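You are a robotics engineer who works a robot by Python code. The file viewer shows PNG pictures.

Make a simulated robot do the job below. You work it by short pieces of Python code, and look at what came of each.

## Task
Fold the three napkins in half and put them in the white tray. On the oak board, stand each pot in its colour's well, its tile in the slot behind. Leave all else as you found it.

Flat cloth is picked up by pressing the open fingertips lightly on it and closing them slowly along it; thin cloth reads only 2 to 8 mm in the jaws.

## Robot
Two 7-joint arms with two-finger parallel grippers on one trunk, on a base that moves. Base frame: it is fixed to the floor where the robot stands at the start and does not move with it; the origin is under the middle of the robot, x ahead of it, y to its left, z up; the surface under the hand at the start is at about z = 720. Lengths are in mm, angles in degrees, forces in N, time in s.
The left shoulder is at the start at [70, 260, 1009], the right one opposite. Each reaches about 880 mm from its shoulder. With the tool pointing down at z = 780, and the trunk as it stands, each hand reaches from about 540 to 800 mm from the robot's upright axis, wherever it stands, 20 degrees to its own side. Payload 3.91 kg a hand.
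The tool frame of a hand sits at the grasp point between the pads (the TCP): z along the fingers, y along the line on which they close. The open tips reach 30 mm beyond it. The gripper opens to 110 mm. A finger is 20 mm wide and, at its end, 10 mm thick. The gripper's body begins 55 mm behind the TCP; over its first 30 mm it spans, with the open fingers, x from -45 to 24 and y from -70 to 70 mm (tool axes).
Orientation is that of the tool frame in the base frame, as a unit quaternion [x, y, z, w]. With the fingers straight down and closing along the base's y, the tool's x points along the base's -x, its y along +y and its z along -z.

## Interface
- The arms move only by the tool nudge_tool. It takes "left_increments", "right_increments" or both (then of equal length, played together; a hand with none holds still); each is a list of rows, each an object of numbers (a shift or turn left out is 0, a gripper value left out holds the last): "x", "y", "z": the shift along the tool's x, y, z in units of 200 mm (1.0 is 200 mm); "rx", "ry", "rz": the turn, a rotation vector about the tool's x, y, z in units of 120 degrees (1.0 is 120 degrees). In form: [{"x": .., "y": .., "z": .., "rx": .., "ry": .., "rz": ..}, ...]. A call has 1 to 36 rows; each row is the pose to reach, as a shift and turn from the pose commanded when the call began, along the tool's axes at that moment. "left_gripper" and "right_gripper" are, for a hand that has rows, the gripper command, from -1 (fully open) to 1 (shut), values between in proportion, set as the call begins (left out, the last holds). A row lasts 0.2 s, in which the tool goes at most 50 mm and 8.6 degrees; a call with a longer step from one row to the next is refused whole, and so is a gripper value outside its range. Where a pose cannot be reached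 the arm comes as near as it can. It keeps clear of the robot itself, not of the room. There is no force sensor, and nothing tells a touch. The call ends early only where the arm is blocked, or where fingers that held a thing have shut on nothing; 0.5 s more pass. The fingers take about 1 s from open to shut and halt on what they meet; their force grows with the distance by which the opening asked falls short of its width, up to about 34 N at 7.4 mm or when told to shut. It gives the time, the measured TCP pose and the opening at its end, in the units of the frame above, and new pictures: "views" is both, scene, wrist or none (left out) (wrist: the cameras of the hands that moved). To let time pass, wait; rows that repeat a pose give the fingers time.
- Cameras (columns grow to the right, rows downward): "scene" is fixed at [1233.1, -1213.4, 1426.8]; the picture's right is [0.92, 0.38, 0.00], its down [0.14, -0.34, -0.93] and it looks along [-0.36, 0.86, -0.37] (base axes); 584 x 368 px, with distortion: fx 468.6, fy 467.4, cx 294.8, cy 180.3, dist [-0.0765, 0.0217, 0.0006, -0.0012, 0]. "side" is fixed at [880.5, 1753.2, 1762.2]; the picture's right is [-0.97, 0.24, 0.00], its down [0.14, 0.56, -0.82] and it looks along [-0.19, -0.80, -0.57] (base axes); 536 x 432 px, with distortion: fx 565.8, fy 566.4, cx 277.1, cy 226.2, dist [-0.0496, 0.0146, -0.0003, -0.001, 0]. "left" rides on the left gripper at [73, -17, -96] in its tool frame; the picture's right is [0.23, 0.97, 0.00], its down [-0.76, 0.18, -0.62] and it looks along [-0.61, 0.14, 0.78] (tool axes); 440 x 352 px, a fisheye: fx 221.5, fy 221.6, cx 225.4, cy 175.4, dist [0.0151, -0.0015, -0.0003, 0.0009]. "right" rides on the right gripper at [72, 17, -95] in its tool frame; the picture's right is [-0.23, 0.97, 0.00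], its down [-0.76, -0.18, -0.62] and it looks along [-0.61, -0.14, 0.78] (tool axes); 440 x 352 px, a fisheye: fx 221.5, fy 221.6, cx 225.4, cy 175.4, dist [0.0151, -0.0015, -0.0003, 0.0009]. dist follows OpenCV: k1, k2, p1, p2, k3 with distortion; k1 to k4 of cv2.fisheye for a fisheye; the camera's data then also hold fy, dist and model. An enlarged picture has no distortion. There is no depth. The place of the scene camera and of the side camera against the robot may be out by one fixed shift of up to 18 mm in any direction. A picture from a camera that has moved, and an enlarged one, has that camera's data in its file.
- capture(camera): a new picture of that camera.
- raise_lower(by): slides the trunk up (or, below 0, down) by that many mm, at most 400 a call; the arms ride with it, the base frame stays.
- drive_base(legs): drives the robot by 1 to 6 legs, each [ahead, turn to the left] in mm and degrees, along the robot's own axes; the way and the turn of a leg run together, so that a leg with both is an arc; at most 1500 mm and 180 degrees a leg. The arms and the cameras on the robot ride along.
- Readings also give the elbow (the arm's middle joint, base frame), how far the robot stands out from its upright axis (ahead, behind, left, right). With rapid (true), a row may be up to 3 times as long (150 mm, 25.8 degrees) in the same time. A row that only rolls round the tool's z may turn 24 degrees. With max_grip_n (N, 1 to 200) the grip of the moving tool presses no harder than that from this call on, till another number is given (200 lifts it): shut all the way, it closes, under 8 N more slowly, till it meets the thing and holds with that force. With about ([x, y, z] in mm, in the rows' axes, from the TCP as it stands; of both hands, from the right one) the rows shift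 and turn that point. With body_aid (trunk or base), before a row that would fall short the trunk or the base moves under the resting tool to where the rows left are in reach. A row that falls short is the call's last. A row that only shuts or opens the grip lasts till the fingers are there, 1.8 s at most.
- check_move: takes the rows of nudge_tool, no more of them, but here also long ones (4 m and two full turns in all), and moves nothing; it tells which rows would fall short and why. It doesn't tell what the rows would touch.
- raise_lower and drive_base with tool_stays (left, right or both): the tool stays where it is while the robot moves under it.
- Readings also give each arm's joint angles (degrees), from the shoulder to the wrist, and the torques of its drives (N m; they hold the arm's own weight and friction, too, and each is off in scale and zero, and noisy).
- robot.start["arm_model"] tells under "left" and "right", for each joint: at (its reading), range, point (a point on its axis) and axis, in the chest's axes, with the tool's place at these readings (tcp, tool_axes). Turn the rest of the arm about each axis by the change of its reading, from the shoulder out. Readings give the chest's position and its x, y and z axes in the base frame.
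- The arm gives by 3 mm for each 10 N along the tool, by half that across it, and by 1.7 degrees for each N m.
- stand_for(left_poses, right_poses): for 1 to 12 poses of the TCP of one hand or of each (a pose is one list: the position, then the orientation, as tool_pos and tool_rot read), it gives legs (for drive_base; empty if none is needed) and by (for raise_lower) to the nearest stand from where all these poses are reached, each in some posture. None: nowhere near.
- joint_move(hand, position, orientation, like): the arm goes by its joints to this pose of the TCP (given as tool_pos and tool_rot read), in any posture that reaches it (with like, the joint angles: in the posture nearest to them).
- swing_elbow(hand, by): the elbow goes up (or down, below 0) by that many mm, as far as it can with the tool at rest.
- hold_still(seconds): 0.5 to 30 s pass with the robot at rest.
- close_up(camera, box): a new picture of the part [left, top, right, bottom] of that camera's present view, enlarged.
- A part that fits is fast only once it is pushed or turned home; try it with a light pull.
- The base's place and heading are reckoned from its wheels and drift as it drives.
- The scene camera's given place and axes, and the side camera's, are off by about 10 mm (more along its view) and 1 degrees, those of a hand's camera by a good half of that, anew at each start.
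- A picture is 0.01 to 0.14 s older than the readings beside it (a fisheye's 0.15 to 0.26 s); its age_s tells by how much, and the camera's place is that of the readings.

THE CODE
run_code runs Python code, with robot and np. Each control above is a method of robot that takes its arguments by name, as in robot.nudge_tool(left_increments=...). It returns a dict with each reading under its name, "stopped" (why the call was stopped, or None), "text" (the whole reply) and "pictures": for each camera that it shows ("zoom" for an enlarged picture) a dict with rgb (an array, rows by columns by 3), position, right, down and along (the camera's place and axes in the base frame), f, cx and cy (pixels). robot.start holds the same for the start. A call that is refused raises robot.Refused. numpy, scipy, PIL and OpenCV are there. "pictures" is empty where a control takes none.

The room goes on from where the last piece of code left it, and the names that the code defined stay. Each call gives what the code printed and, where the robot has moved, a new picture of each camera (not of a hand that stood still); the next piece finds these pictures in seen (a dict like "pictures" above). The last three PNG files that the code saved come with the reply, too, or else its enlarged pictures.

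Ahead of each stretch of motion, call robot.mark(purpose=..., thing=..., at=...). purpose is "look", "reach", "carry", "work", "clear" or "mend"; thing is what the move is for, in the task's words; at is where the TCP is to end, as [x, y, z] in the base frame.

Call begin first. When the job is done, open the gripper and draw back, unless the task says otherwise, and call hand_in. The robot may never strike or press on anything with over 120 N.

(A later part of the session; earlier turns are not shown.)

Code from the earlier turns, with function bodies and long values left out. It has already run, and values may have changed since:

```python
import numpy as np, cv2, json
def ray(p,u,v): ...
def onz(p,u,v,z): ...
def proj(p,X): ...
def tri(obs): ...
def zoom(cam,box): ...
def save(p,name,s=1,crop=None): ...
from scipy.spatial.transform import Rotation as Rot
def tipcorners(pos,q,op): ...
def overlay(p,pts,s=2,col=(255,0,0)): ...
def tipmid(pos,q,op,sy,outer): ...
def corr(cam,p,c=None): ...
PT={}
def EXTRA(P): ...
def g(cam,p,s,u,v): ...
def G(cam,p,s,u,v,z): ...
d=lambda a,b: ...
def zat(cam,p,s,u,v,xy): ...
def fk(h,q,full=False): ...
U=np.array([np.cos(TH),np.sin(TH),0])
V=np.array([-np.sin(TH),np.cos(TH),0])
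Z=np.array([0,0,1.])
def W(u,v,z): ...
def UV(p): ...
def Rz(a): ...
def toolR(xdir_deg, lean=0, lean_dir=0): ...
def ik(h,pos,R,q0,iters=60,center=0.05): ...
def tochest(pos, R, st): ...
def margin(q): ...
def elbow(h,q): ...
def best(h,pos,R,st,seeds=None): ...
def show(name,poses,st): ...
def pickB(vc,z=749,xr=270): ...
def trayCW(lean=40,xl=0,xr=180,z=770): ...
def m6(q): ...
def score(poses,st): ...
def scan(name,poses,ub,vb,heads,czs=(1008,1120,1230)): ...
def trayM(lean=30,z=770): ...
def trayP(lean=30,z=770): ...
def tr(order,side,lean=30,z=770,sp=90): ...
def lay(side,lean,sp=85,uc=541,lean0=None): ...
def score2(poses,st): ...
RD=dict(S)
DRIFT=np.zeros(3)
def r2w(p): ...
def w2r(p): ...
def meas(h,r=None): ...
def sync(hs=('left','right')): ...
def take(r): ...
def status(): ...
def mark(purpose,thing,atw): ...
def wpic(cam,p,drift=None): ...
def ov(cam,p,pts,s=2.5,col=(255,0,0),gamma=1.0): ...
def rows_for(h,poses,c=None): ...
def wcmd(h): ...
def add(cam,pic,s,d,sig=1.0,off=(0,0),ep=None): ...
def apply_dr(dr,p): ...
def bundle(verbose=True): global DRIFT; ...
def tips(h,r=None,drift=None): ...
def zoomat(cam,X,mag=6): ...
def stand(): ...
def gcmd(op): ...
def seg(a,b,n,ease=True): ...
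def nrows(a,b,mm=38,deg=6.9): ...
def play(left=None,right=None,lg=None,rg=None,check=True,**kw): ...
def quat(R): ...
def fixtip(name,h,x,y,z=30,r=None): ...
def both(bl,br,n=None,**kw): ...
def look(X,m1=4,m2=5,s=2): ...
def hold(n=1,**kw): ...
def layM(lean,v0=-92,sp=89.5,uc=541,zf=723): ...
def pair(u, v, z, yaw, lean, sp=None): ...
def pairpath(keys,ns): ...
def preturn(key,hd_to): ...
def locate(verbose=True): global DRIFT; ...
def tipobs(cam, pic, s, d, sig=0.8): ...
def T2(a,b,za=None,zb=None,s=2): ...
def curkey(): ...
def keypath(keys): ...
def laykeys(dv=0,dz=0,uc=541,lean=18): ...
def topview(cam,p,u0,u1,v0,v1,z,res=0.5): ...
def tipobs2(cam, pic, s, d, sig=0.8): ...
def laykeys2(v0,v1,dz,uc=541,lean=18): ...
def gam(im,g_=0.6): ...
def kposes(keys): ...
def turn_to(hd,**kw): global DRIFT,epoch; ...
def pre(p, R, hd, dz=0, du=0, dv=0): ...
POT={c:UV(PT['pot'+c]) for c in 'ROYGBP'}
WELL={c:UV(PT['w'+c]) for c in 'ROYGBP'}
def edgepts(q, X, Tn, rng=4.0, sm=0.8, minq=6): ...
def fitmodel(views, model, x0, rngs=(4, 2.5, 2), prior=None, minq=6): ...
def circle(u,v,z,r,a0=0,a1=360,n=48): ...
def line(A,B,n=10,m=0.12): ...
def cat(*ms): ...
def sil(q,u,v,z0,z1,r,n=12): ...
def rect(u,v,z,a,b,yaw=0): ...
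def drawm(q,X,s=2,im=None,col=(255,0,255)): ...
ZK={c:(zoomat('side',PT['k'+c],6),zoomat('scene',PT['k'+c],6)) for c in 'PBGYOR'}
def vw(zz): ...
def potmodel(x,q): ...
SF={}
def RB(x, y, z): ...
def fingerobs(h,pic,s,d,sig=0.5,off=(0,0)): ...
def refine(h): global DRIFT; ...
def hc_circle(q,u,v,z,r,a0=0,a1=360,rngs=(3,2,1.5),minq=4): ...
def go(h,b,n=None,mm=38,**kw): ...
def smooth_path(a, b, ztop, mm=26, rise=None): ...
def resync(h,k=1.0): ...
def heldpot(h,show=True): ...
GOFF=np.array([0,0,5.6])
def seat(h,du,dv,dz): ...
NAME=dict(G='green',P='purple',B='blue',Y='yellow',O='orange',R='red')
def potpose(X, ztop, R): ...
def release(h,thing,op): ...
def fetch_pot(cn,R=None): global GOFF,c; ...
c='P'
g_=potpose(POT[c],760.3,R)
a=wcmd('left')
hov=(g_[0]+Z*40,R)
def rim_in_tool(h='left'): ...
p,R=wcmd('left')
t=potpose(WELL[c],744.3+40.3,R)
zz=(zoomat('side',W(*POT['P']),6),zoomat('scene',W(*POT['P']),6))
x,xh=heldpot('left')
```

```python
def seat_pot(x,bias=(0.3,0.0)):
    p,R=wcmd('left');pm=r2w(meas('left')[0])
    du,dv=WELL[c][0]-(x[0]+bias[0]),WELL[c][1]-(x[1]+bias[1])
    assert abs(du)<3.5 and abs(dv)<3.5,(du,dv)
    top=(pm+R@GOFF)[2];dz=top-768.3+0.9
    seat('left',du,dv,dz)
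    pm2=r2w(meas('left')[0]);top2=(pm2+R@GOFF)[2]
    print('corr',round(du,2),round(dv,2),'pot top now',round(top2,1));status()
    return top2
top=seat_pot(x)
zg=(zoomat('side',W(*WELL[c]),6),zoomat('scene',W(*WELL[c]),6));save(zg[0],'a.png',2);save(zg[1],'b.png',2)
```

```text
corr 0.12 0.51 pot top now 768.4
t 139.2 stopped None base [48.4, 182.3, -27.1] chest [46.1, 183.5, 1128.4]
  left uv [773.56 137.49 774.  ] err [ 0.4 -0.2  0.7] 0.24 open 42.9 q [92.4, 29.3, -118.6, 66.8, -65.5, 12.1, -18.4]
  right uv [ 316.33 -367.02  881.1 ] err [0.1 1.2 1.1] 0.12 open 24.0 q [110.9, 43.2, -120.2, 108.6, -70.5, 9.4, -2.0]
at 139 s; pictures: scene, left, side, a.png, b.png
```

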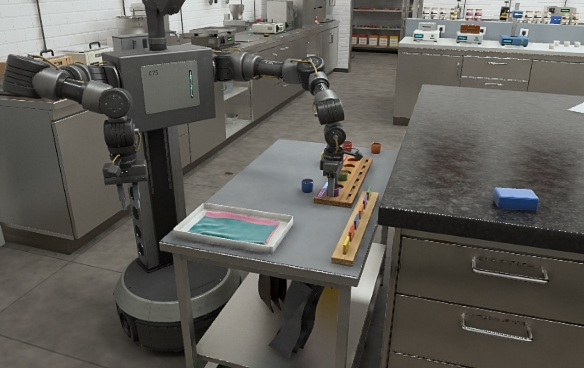

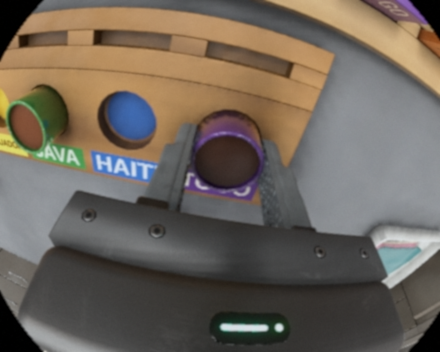

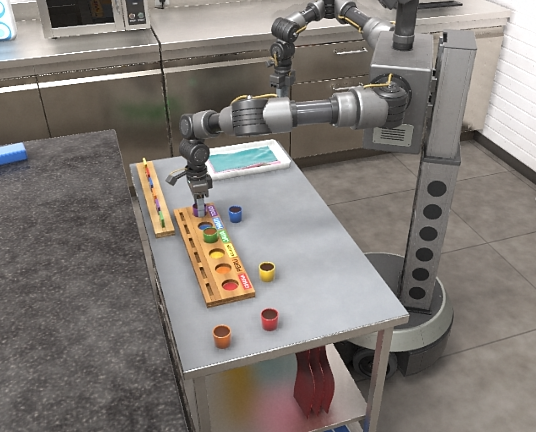

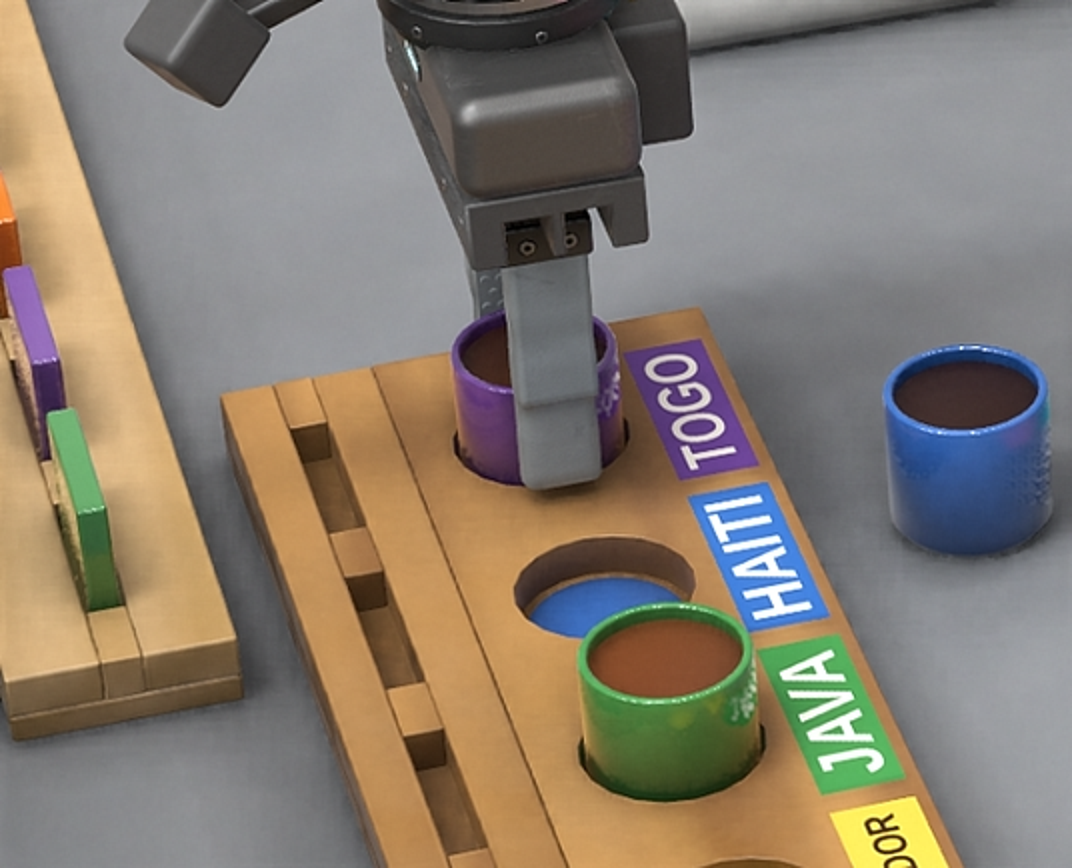

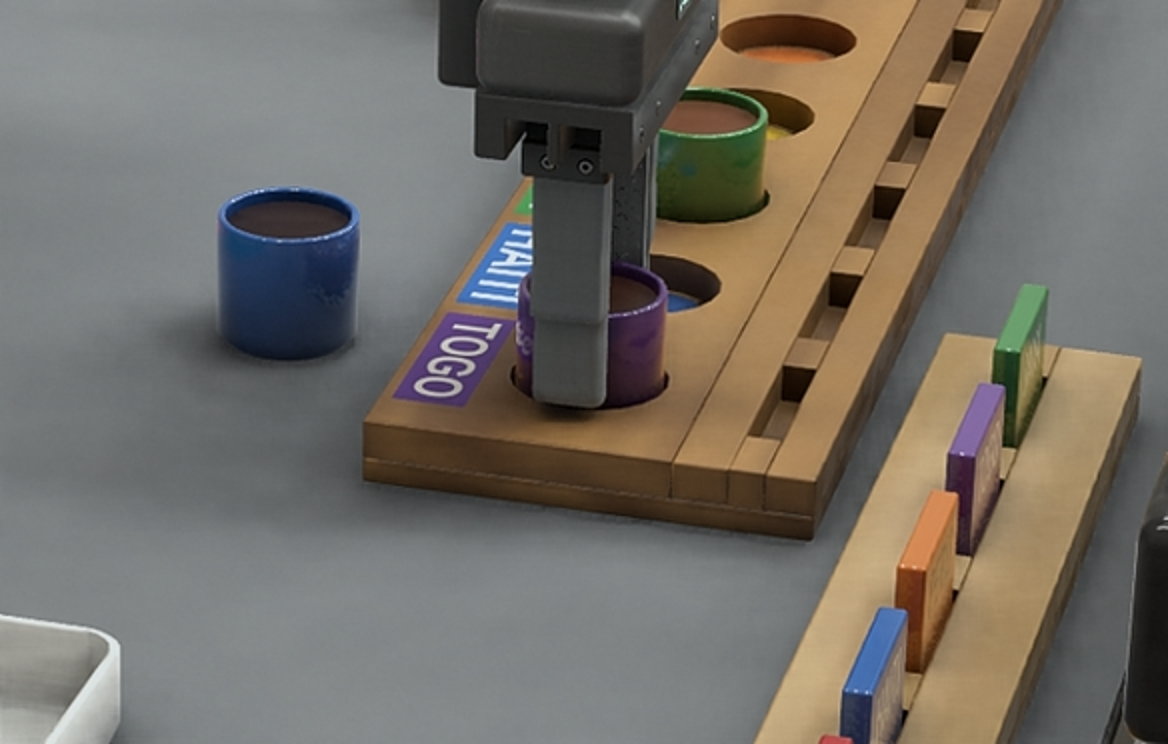

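```python
def fetch_pot(cn,R=None,ztop=822,ztrav=816):
    global c
    c=cn;R=toolR(0) if R is None else R
    g_=potpose(POT[c],760.3,R);mark('reach',NAME[c]+' pot',g_[0])
    hov=(g_[0]+Z*32,R)
    play(left=smooth_path(wcmd('left'),hov,ztrav,mm=32,rise=30)+[(g_[0]+Z*16,R),(g_[0]+Z*5,R),g_])
    resync('left',0.5)
    play(left=[wcmd('left')]*2,lg=0,max_grip_n=28,check=False);status()
    assert 41<RD['left_opening']<45
    zoff=r2w(meas('left')[0])[2]-g_[0][2]
    t=potpose(WELL[c],744.3+40.3+zoff,R);mark('carry',NAME[c]+' pot',t[0]-Z*16)
    p,Rc=wcmd('left');st_=[(p+Z*3,Rc),(p+Z*9,Rc),(p+Z*17,Rc)]
    t1=(t[0]+Z*3,t[1])
    play(left=st_+smooth_path(st_[-1],t1,ztop,mm=22,rise=8)+[t]);status()
    return heldpot('left')
release('left','purple pot',60)
x,xh=fetch_pot('B',ztop=812);print(WELL[c])
```

```text
t 143.1 stopped None base [48.4, 182.3, -27.1] chest [46.2, 183.5, 1129.7]
  left uv [666.56 181.66 765.7 ] err [ 0.2 -0.4 -0.1] 0.14 open 42.9 q [92.2, 41.2, -115.3, 100.2, -66.4, -2.4, 0.1]
  right uv [ 316.43 -367.03  881.1 ] err [0.2 1.2 1.1] 0.12 open 24.0 q [110.8, 43.2, -120.3, 108.5, -70.4, 9.3, -2.1]
t 146.0 stopped None base [48.4, 182.3, -27.1] chest [46.4, 183.5, 1131.7]
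  left uv [772.29 211.17 789.7 ] err [-0.3 -0.  -0.3] 0.38 open 42.9 q [94.9, 40.9, -117.9, 77.5, -66.4, 8.5, -20.5]
  right uv [ 316.63 -367.05  881.  ] err [0.4 1.2 1. ] 0.12 open 24.0 q [110.5, 43.2, -120.3, 108.5, -70.2, 9.1, -2.1]
told [772.33 211.16 784.1 ] fixed cams [772.25 211.91 784.26  21.74] 0.64 hand cam [772.44 212.29  19.21] 0.2
  well P by hand cam minus fixed [-0.97 -0.94  0.69]
  well G by hand cam minus fixed [-0.55 -0.41  0.41]
[772.56 212.3  738.98]
at 146 s; pictures: scene, left, side, a.png, b.png, c.png
```

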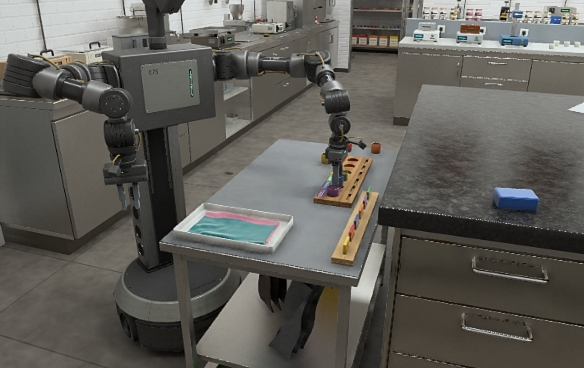

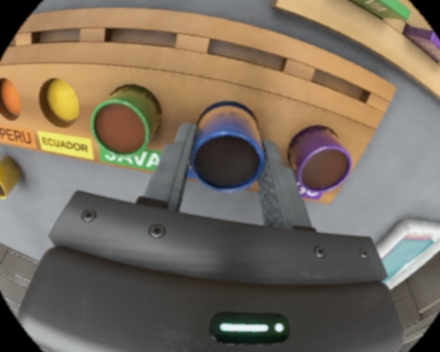

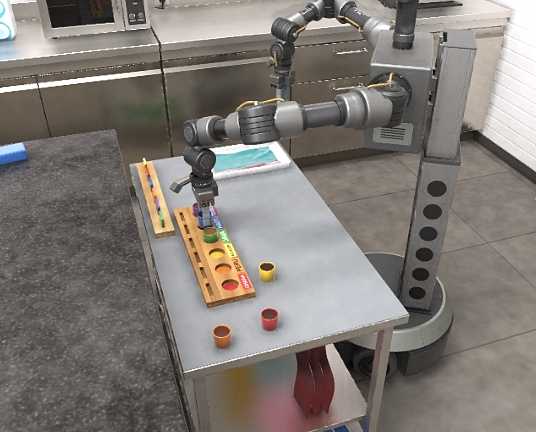

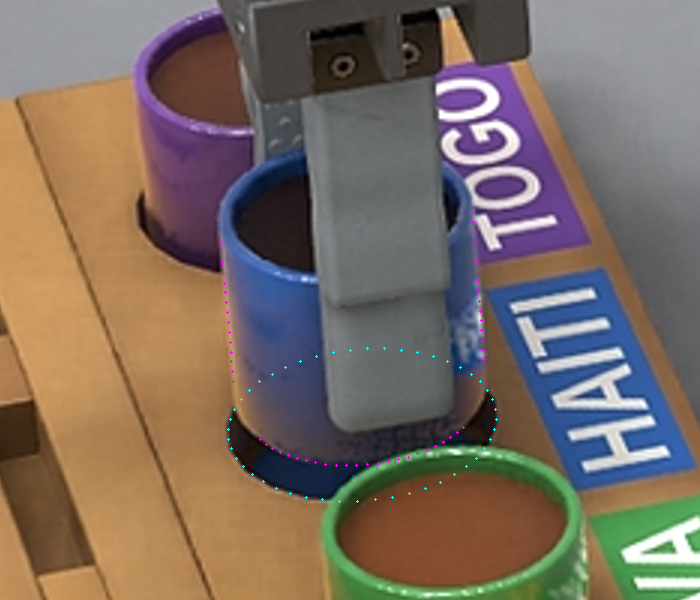

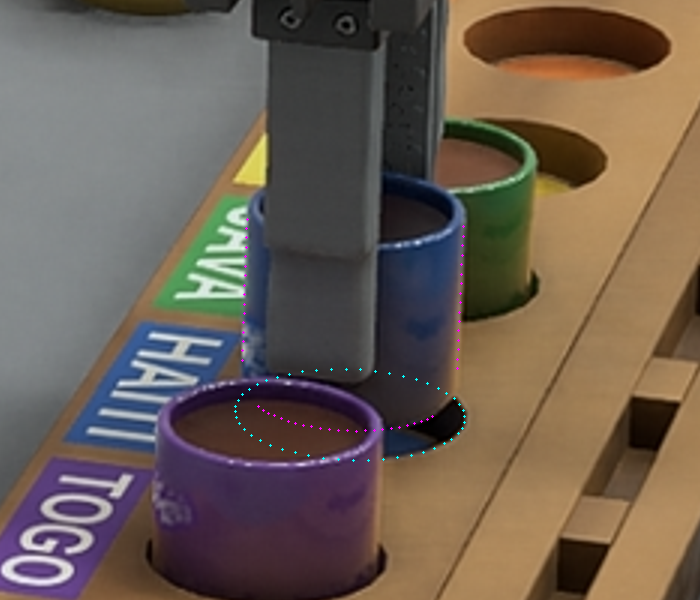

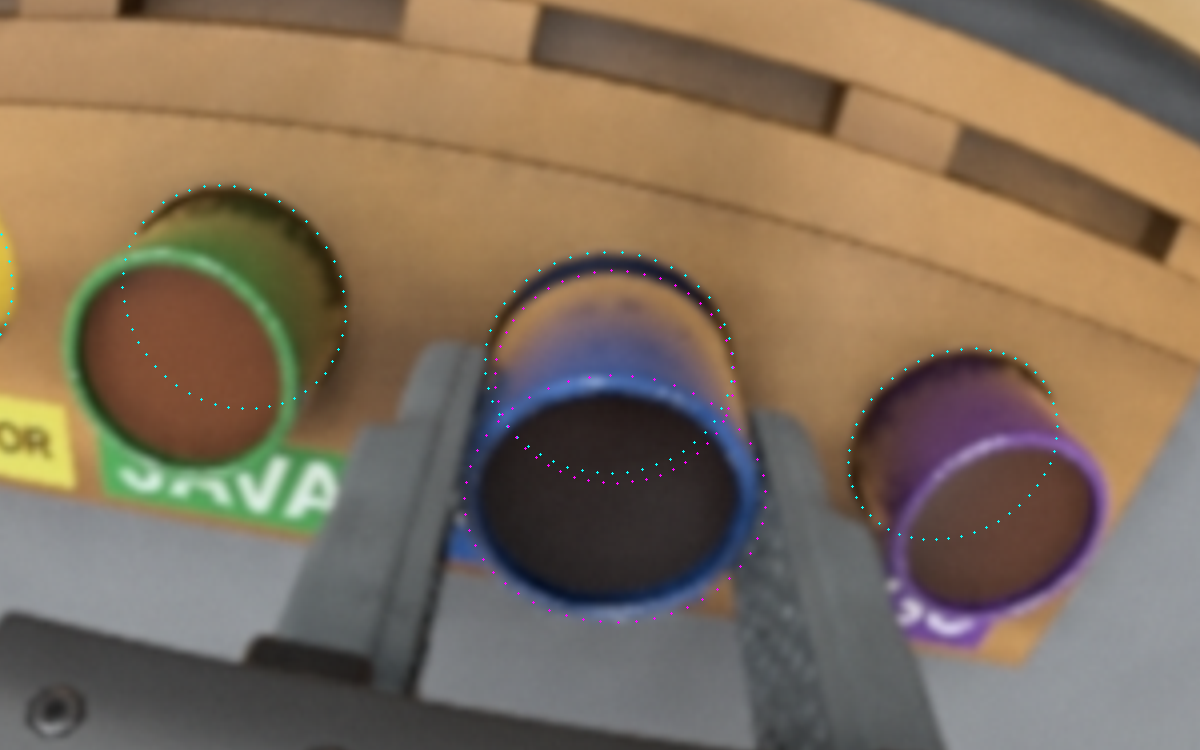

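```python
top=seat_pot(x);assert abs(top-768.3)<1.3
release('left','blue pot',60)
x,xh=fetch_pot('Y',ztop=816);print(WELL[c])
```

```text
corr 0.01 0.39 pot top now 768.2
t 147.3 stopped None base [48.4, 182.3, -27.1] chest [46.3, 183.5, 1131.7]
  left uv [772.83 211.63 773.8 ] err [0.3 0.1 0.5] 0.37 open 42.9 q [93.0, 40.4, -118.0, 76.1, -64.9, 8.0, -21.0]
  right uv [ 316.53 -367.04  881.  ] err [0.3 1.2 1. ] 0.12 open 24.0 q [110.5, 43.2, -120.3, 108.5, -70.2, 9.1, -2.1]
t 152.1 stopped None base [48.4, 182.3, -27.1] chest [46.1, 183.7, 1129.3]
  left uv [659.52 490.52 765.3 ] err [-0.4  0.5 -0.4] 0.13 open 42.9 q [99.4, 85.7, -122.0, 106.3, -67.9, -5.7, -38.7]
  right uv [ 316.34 -366.92  881.1 ] err [0.1 1.3 1.1] 0.12 open 24.0 q [110.8, 43.2, -120.3, 108.6, -70.4, 9.3, -2.1]
t 155.3 stopped None base [48.4, 182.3, -27.1] chest [46.3, 183.7, 1130.3]
  left uv [771.54 359.29 789.6 ] err [-0.2  0.4  0. ] 0.26 open 42.9 q [95.6, 60.1, -116.3, 84.0, -68.8, 4.8, -33.9]
  right uv [ 316.54 -366.84  881.2 ] err [0.3 1.4 1.2] 0.12 open 24.0 q [110.7, 43.2, -120.3, 108.5, -70.3, 9.2, -2.1]
told [771.56 359.29 784.  ] fixed cams [772.22 359.84 784.34  21.96] 0.2 hand cam [772.53 360.28  19.22] 0.12
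  well G by hand cam minus fixed [0.57 0.72 0.44]
  well O by hand cam minus fixed [ 1.59 -0.93 -0.46]
[771.74 360.02 738.98]
at 155 s; pictures: scene, left, side, a.png, b.png, c.png
```

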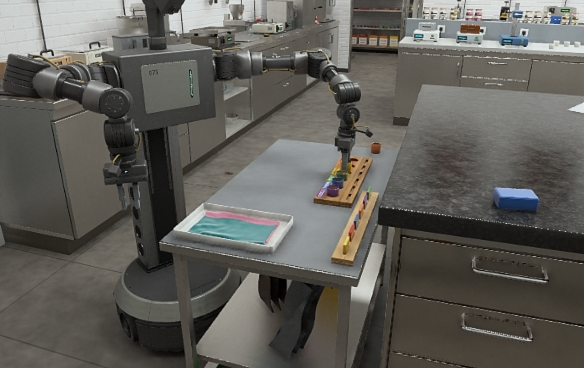

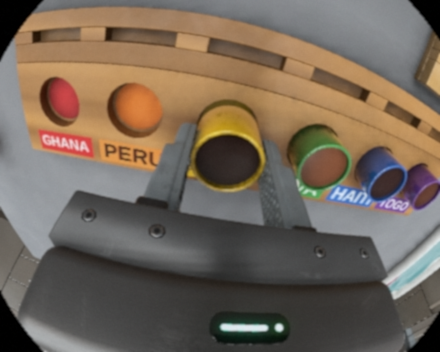

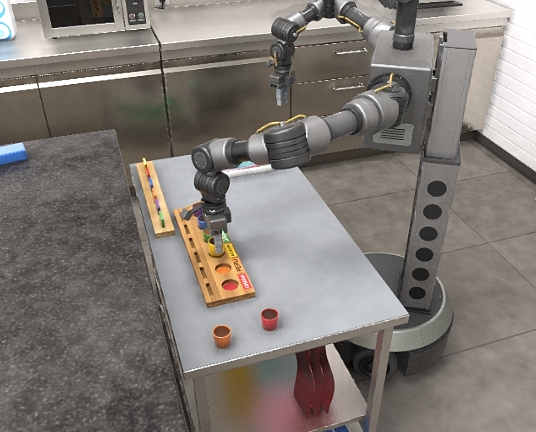

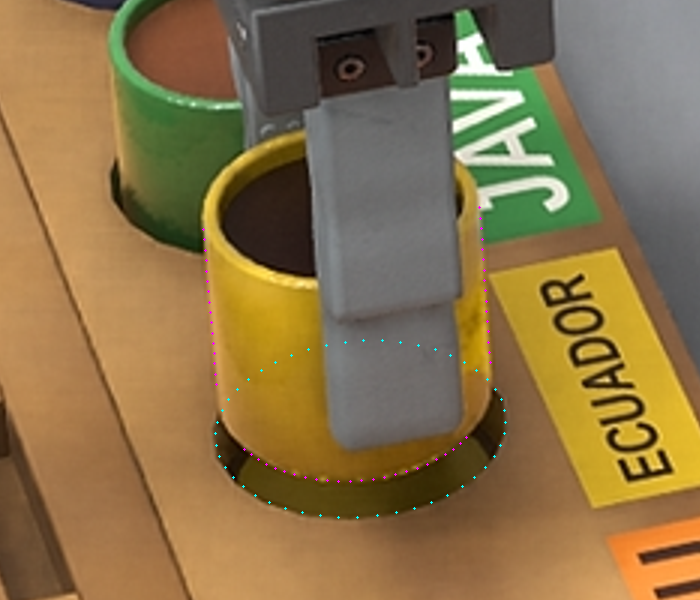

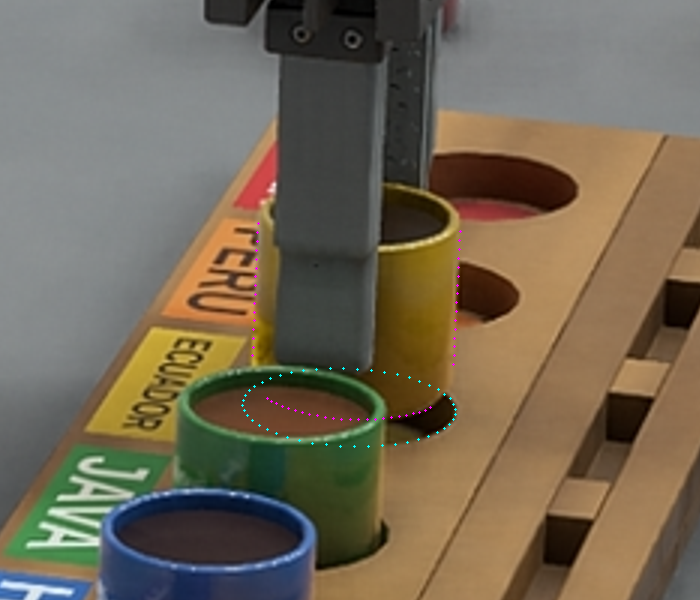

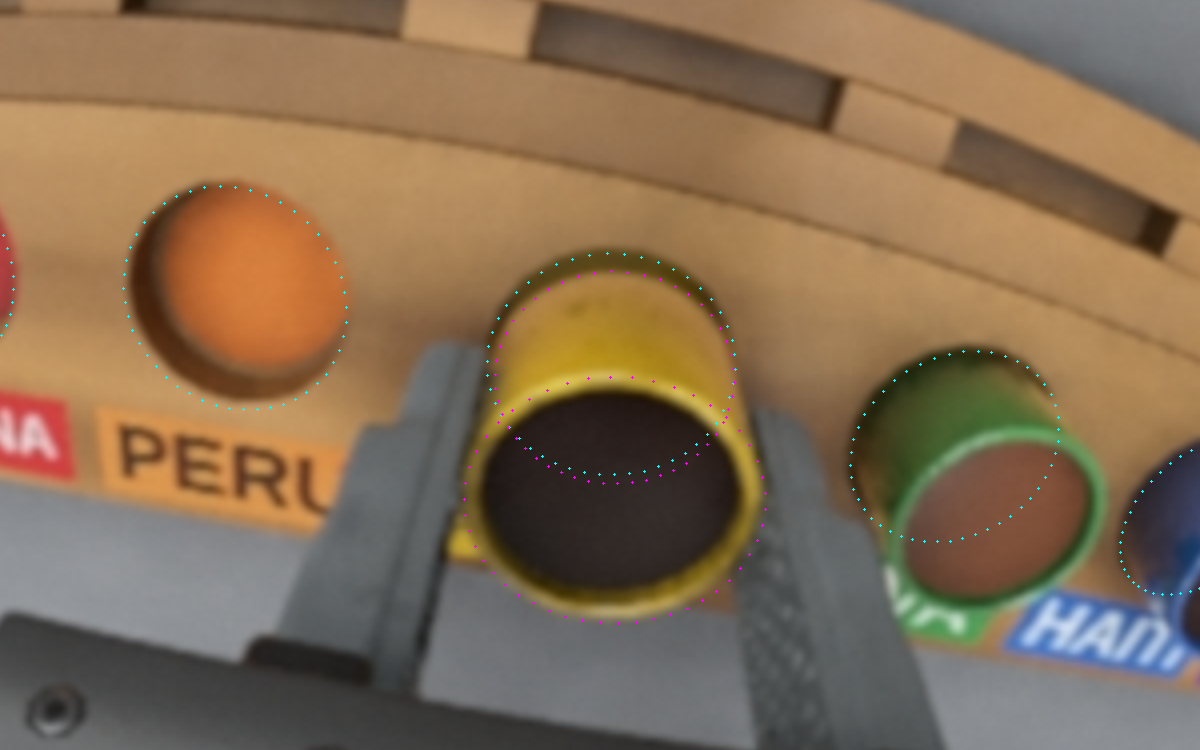

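```python
top=seat_pot(x,(0,0));assert abs(top-768.3)<1.3
release('left','yellow pot',60)
RO=toolR(0,18,180);GOFF=RO.T@W(6.1,0,-8.2)
x,xh=fetch_pot('O',RO,ztop=816,ztrav=820);print(WELL[c])
```

```text
corr -0.48 0.18 pot top now 767.7
t 156.5 stopped None base [48.4, 182.3, -27.1] chest [46.1, 183.6, 1130.3]
  left uv [771.54 359.29 773.3 ] err [0.3 0.2 0.3] 0.28 open 42.9 q [93.3, 59.6, -116.4, 82.8, -66.8, 4.3, -34.3]
  right uv [ 316.34 -366.92  881.2 ] err [0.1 1.3 1.2] 0.12 open 24.0 q [110.7, 43.2, -120.3, 108.5, -70.3, 9.2, -2.1]
t 161.7 stopped None base [48.4, 182.3, -27.1] chest [46.2, 183.7, 1129.9]
  left uv [833.91 690.75 767.6 ] err [-0.1  0.5 -0.4] 0.55 open 42.9 q [85.3, 80.4, -119.2, 49.8, -43.9, 17.3, -76.8]
  right uv [ 316.44 -366.83  881.1 ] err [0.2 1.4 1.1] 0.12 open 24.0 q [110.7, 43.2, -120.3, 108.5, -70.3, 9.3, -2.1]
t 165.6 stopped None base [48.4, 182.3, -27.1] chest [46.3, 183.9, 1129.9]
  left uv [765.98 433.14 791.8 ] err [ 0.7  0.2 -0.1] 0.43 open 42.9 q [95.9, 77.2, -115.5, 100.6, -59.8, -16.7, -36.6]
  right uv [ 316.55 -366.74  881.2 ] err [0.3 1.5 1.2] 0.04 open 24.0 q [110.6, 43.2, -120.0, 108.5, -70.6, 9.2, -2.1]
told [772.06 433.16 783.58] fixed cams [772.31 433.52 783.95  21.73] 0.33 hand cam [773.12 433.99  19.34] 0.1
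  well Y by hand cam minus fixed [ 1.01  1.58 -0.19]
  well R by hand cam minus fixed [ 1.35 -1.16 -0.72]
[771.35 434.11 739.07]
at 166 s; pictures: scene, left, side, a.png, b.png, c.png
```

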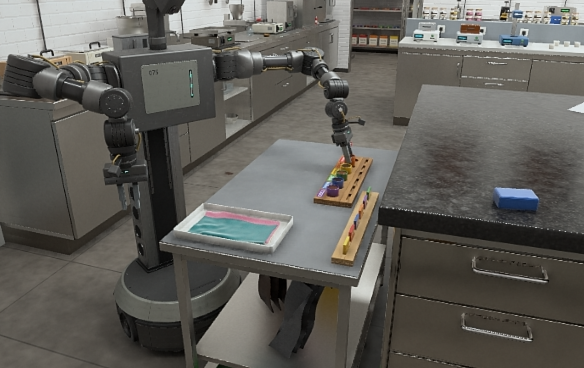

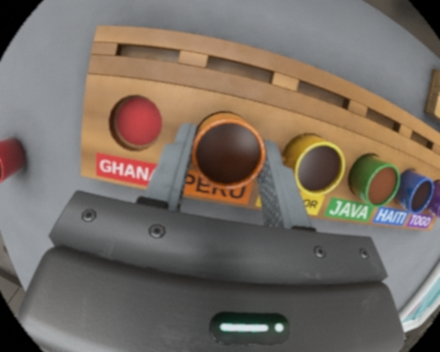

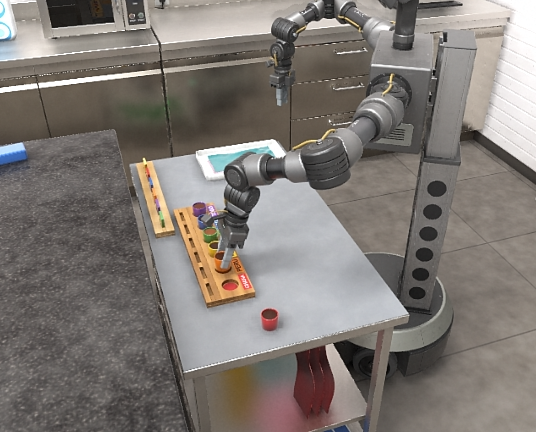

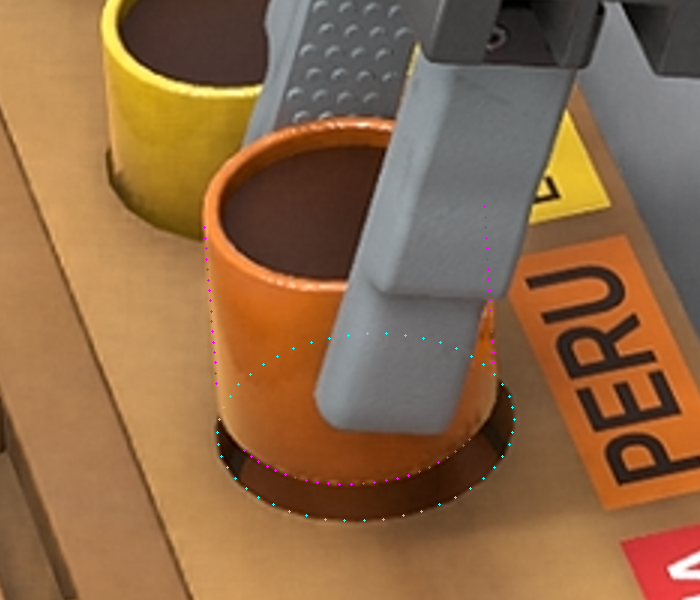

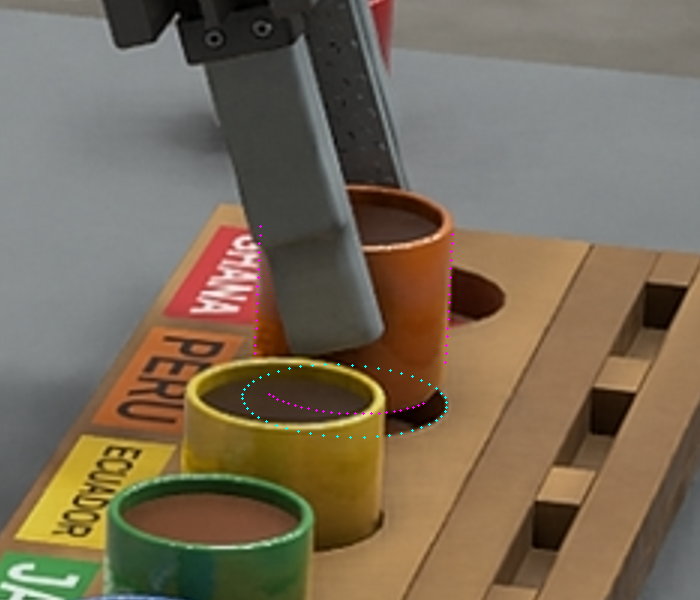

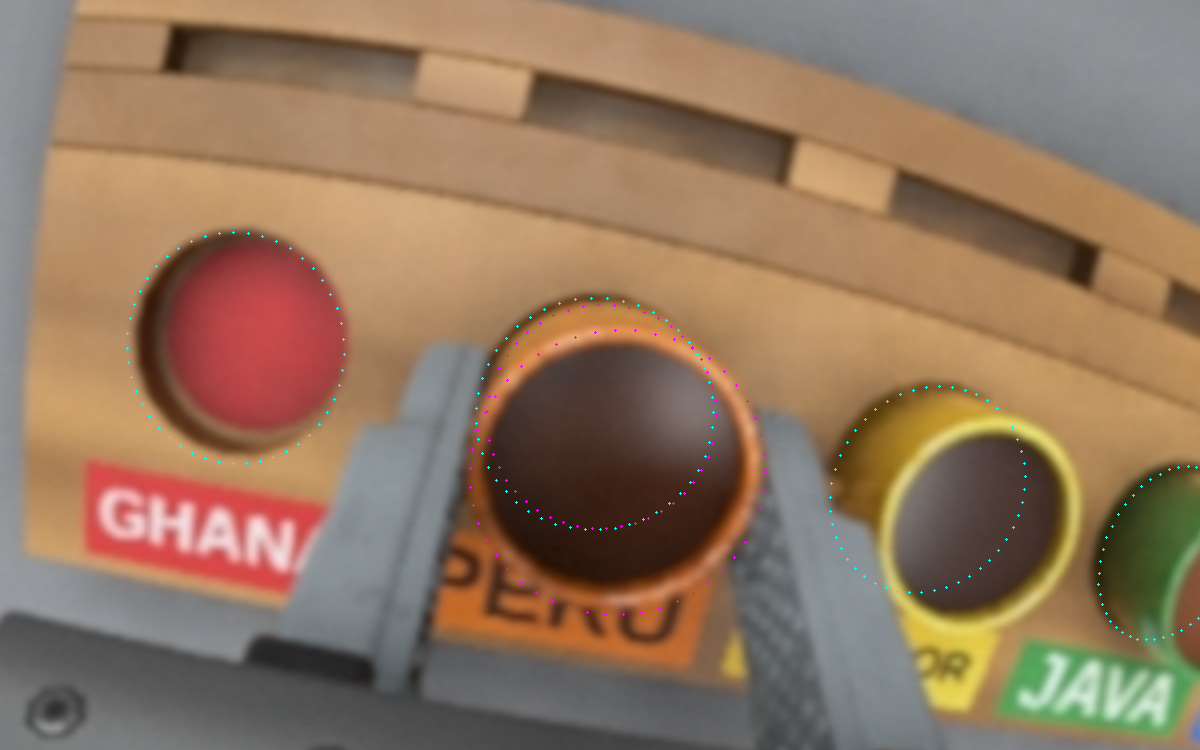

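```python
top=seat_pot(x,(0,0));assert abs(top-768.3)<1.3
release('left','orange pot',60)
GOFF=np.array([0,0,5.6])
x,xh=fetch_pot('R',ztop=808,ztrav=820);print(WELL[c])
```

```text
corr -0.96 0.59 pot top now 767.6
t 166.7 stopped None base [48.4, 182.3, -27.1] chest [46.3, 183.7, 1129.9]
  left uv [765.25 434.01 775.8 ] err [0.9 0.5 0.1] 0.35 open 42.9 q [93.4, 76.8, -116.1, 100.0, -56.5, -17.8, -37.2]
  right uv [ 316.54 -366.84  881.2 ] err [0.3 1.4 1.2] 0.12 open 24.0 q [110.6, 43.2, -120.0, 108.5, -70.6, 9.2, -2.1]
t 172.1 stopped None base [48.4, 182.3, -27.1] chest [46.1, 183.7, 1131.3]
  left uv [711.63 670.8  765.8 ] err [ 0.1 -0.1  0.4] 0.08 open 42.9 q [91.9, 90.0, -116.4, 69.6, -66.7, 8.3, -76.5]
  right uv [ 316.34 -366.92  881.1 ] err [0.1 1.3 1.1] 0.12 open 24.0 q [110.4, 43.2, -120.0, 108.5, -70.4, 9.0, -2.1]
t 175.3 stopped None base [48.4, 182.3, -27.1] chest [46.4, 183.8, 1132.2]
  left uv [771.59 506.23 789.1 ] err [ 0.8 -0.5 -1. ] 0.11 open 42.9 q [91.6, 74.6, -110.1, 76.3, -72.0, 4.7, -55.5]
  right uv [ 316.64 -366.85  881.1 ] err [0.4 1.4 1.1] 0.04 open 24.0 q [110.3, 43.2, -120.1, 108.5, -70.4, 8.9, -2.1]
told [771.59 506.23 783.5 ] fixed cams [771.71 507.   783.46  21.49] 0.43 hand cam [772.08 506.94  19.15] 0.25
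  well O by hand cam minus fixed [-0.29  0.41  0.76]
[770.84 507.89 738.95]
at 175 s; pictures: scene, left, side, a.png, b.png, c.png
```

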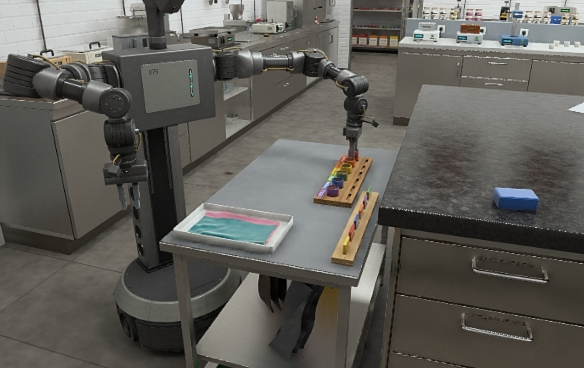

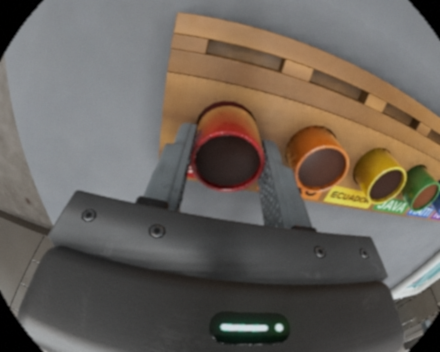

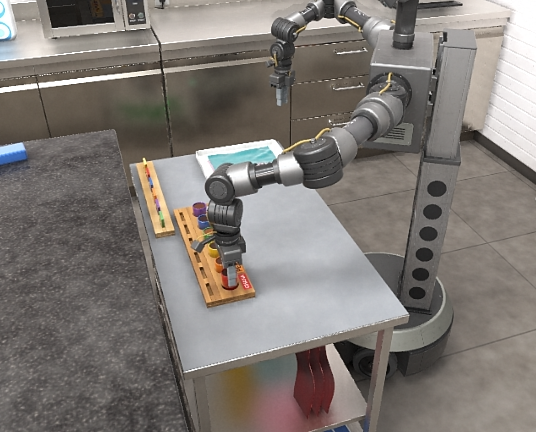

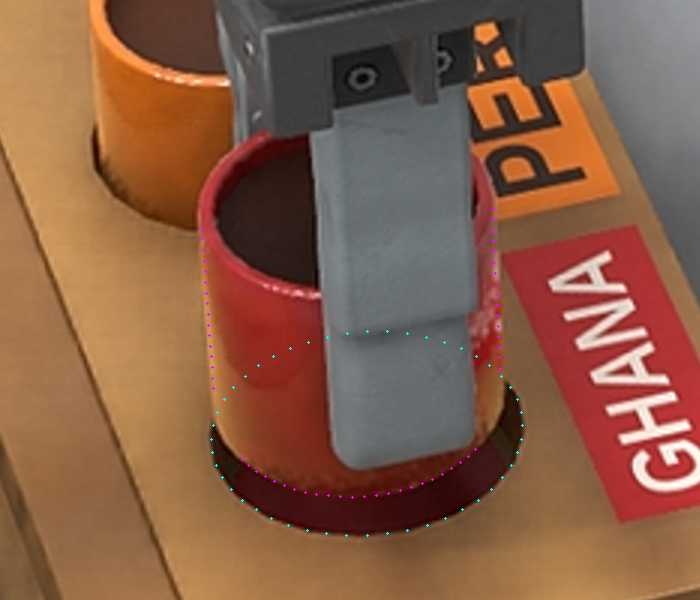

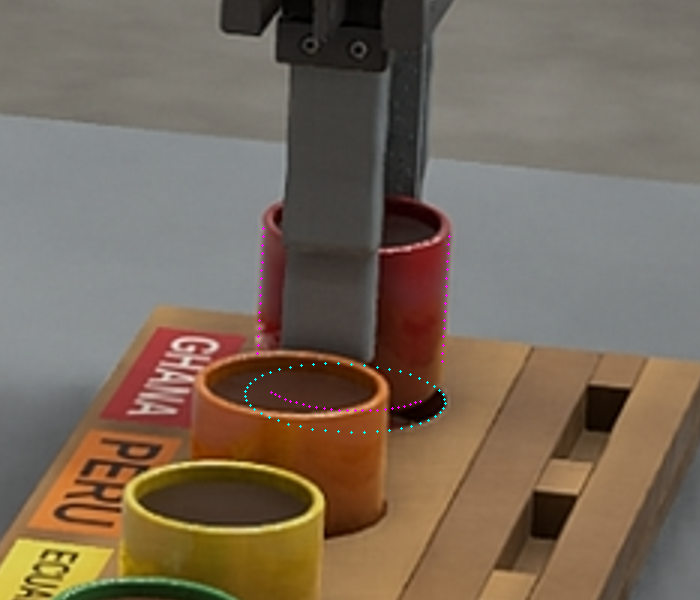

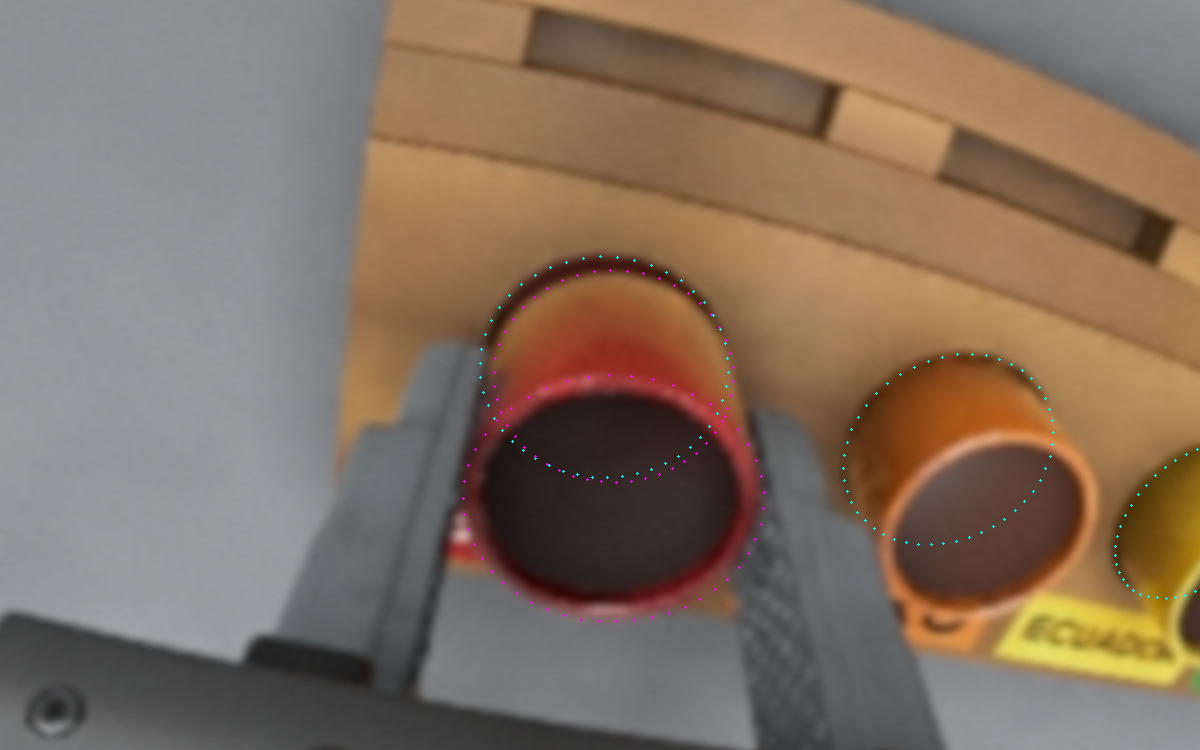

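```python
top=seat_pot(x,(0,0));assert abs(top-768.3)<1.3
release('left','red pot',60)
def tilemodel(x,q):
    # x: u,v,ztop,yaw,thick,len ; top face and the upright edges of the end that faces the camera
    u,v,z,yaw,a,b=x;e1=Rz(yaw)@U*a/2;e2=Rz(yaw)@V*b/2;c_=W(u,v,z)
    sg=1 if (q['position']-c_)@V>0 else -1
    su=1 if (q['position']-c_)@U>0 else -1
    return cat(line(c_-su*e1-e2,c_-su*e1+e2,14),line(c_-e1-sg*e2,c_+e1-sg*e2,6,0.25),
               line(c_-su*e1+sg*e2-Z*2,c_-su*e1+sg*e2-Z*27,10),line(c_+su*e1-sg*e2-Z*2,c_+su*e1-sg*e2-Z*20,8))
KF={}
for cc in 'PBGYOR':
    k=UV(PT['k'+cc]);vs=vw(ZK[cc])
    KF[cc],e,_=fitmodel(vs,tilemodel,[k[0],k[1],k[2],0,8,50],rngs=(3,2,1.5),prior=[3,3,1,1,1,1]);print(cc,KF[cc],round(e,2))
for i,nm in enumerate(('a.png','b.png')):
    q=vw(ZK['O'])[i]
    save(drawm(q,np.vstack([tilemodel(KF[cc],q)[0] for cc in KF])),nm)
```

```text
corr -0.86 0.9 pot top now 768.3
t 176.4 stopped None base [48.4, 182.3, -27.1] chest [46.2, 183.7, 1132.3]
  left uv [770.69 507.41 773.9 ] err [ 0.7 -0.2 -0.1] 0.16 open 42.9 q [89.2, 74.2, -110.4, 75.6, -69.4, 4.9, -55.5]
  right uv [ 316.44 -366.83  881.2 ] err [0.2 1.4 1.2] 0.12 open 24.0 q [110.3, 43.2, -120.1, 108.5, -70.4, 8.9, -2.1]
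P [897.09  80.02 768.69   0.02   7.68  49.85] 0.11
B [896.96 -67.47 768.58   0.12   7.63  49.83] 0.2
G [897.11 154.17 768.47   0.09   7.69  50.28] 0.19
Y [ 896.84 -215.36  768.38    0.      7.51   50.37] 0.14
O [896.99   6.39 768.62   0.02   7.71  49.55] 0.2
R [ 896.91 -141.66  768.62    0.11    7.56   49.93] 0.18
at 177 s; pictures: scene, left, side, a.png, b.png
```

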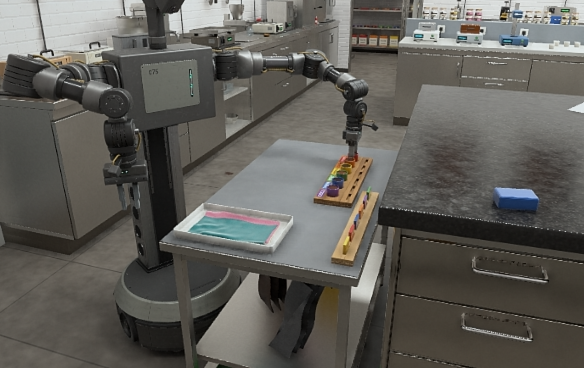

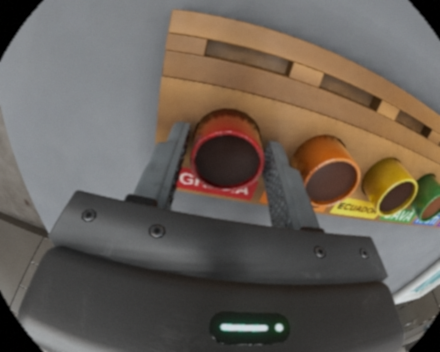

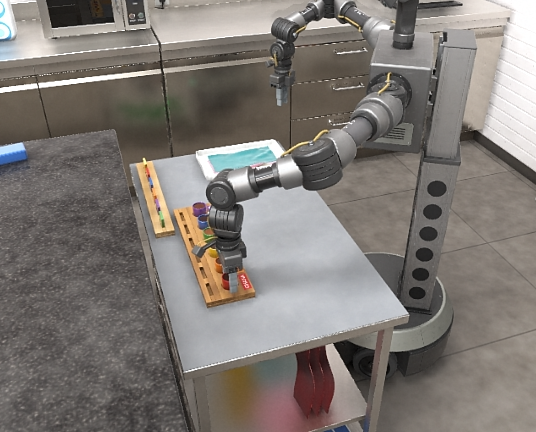

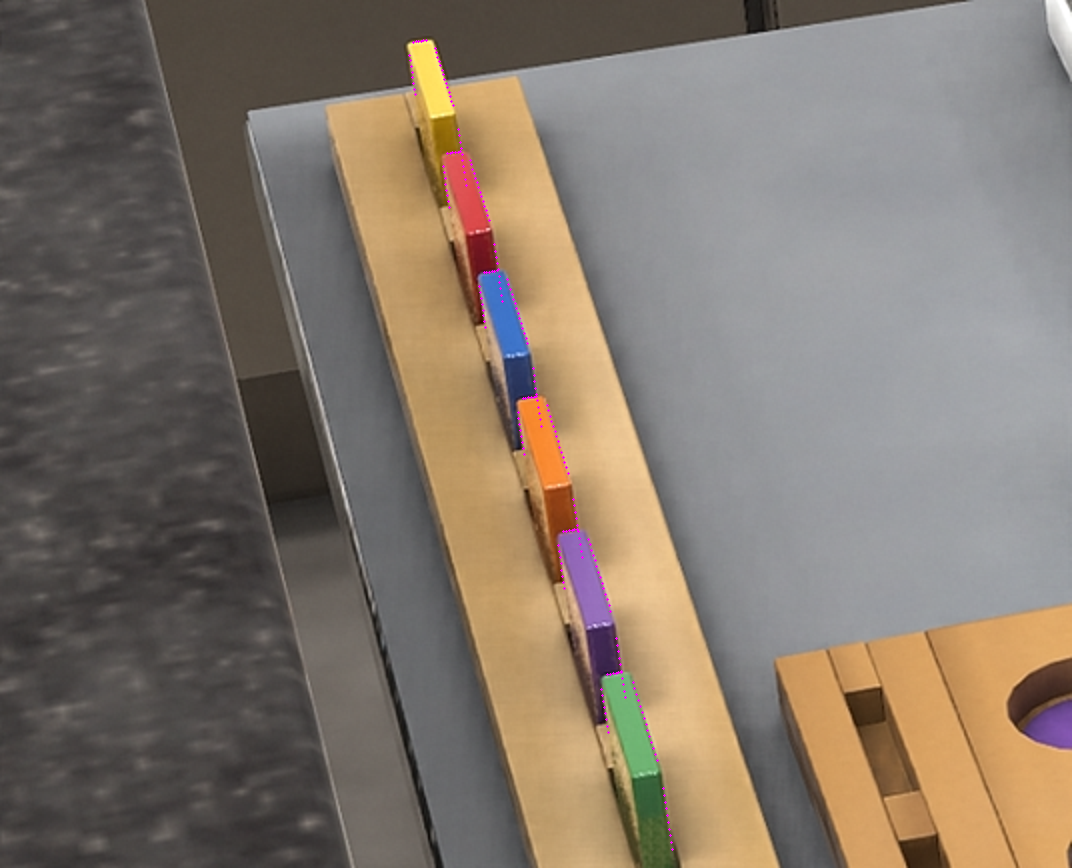

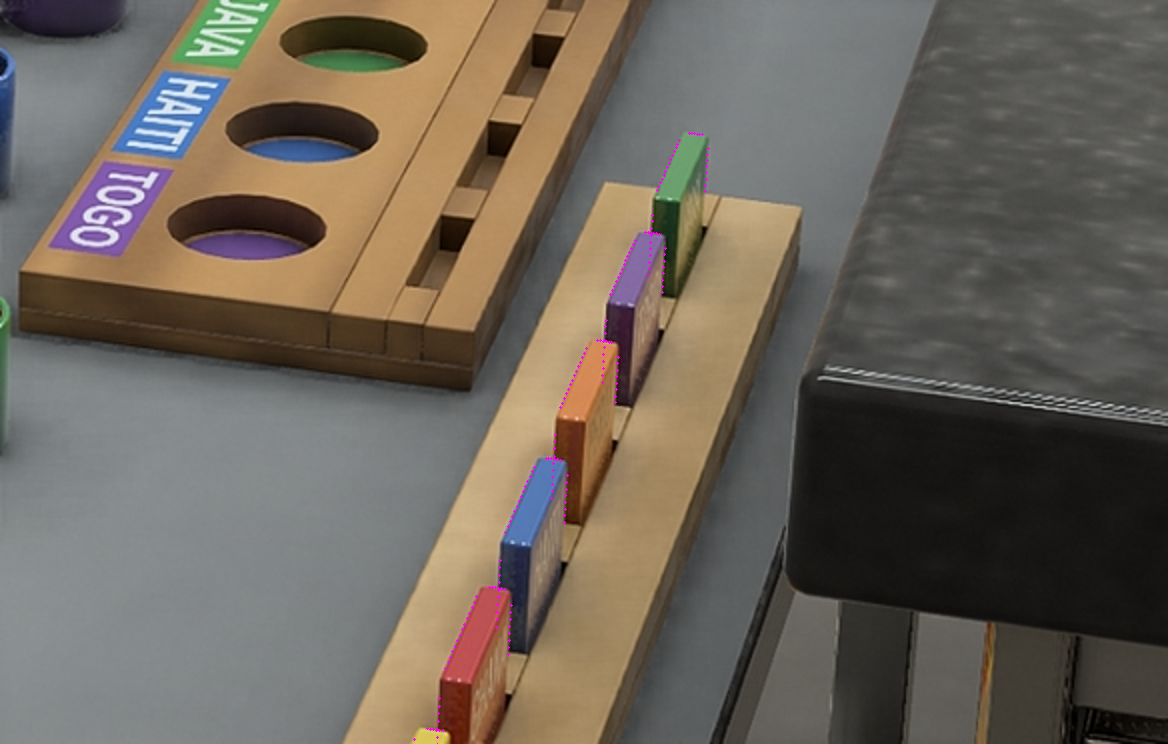

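```python
def tileR(lean): return toolR(270,abs(lean),90 if lean>0 else 270)
def tileseq(order,leans):
    seq=[]
    for cc in order:
        R=tileR(leans.get(cc,0))
        for X,zs in((KF[cc],(825,778,825)),(SF[cc],(825,778,820))):
            for z in zs: seq.append((W(X[0],X[1],z-20)-20*R[:,2],R))
    return seq
def dry(hd,dz,order,leans,du=0,dv=0):
    seq=[pre(p,R,hd,dz,du,dv) for p,R in tileseq(order,leans)]
    a=wcmd('right');mid=((a[0]+seq[0][0])/2,a[1]@Rot.from_rotvec(Rot.from_matrix(a[1].T@seq[0][1]).as_rotvec()/2).as_matrix())
    try: return robot.check_move(right_increments=rows_for('right',[mid]+seq))['text']
    except robot.Refused as e: return 'refused '+str(e)
LE={'Y':8,'R':-12}
for dz in (0,-50):
    for hd in (45,50,55,60):
        print(dz,hd,dry(hd,dz,'GPO',LE)[:150],'|',dry(hd,dz,'BYR',LE)[:150])
```

```text
0 45 right hand would fall short: row 17, 18, 19 (row 17: joint 3 at its end (1 is at the shoulder); short by 28.0 mm and 0.0 degrees; another posture of t | right hand would fall short: row 12, 17, 18, 19 (row 12: joint 3 at its end (1 is at the shoulder); short by 35.0 mm and 0.0 degrees; another posture 
0 50 every row is in reach | every row is in reach
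0 55 every row is in reach | every row is in reach
0 60 every row is in reach | right hand would fall short: row 2, 3, 4, 5, 11, 12, 17, 18, 19 (row 2: joint 3, 5 at its end (1 is at the shoulder); short by 280.0 mm and 59.0 degre
-50 45 right hand would fall short: row 17, 18, 19 (row 17: joint 3 at its end (1 is at the shoulder); short by 29.0 mm and 0.0 degrees; another posture of t | right hand would fall short: row 17, 18, 19 (row 17: joint 3 at its end (1 is at the shoulder); short by 20.0 mm and 0.0 degrees; another posture of t
-50 50 every row is in reach | right hand would fall short: row 11, 12, 13, 14 (row 11: joint 4, 5 at its end (1 is at the shoulder); short by 549.0 mm and 0.0 degrees; another post
-50 55 every row is in reach | right hand would fall short: row 2, 3, 4, 5, 8, 9, 10, 11, 14, 15, 16, 17 (row 2: joint 3, 5 at its end (1 is at the shoulder); short by 217.0 mm and 
-50 60 right hand would fall short: row 11, 13, 14, 15, 16, 17 (row 11: joint 3, 5 at its end (1 is at the shoulder); short by 85.0 mm and 0.0 degrees; anoth | right hand would fall short: row 1, 2, 3, 4, 5, 8, 9, 10, 11, 14, 15, 16, 17 (row 1: joint 3, 5 at its end (1 is at the shoulder); short by 13.0 mm an
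at 177 s; pictures: scene, side
```

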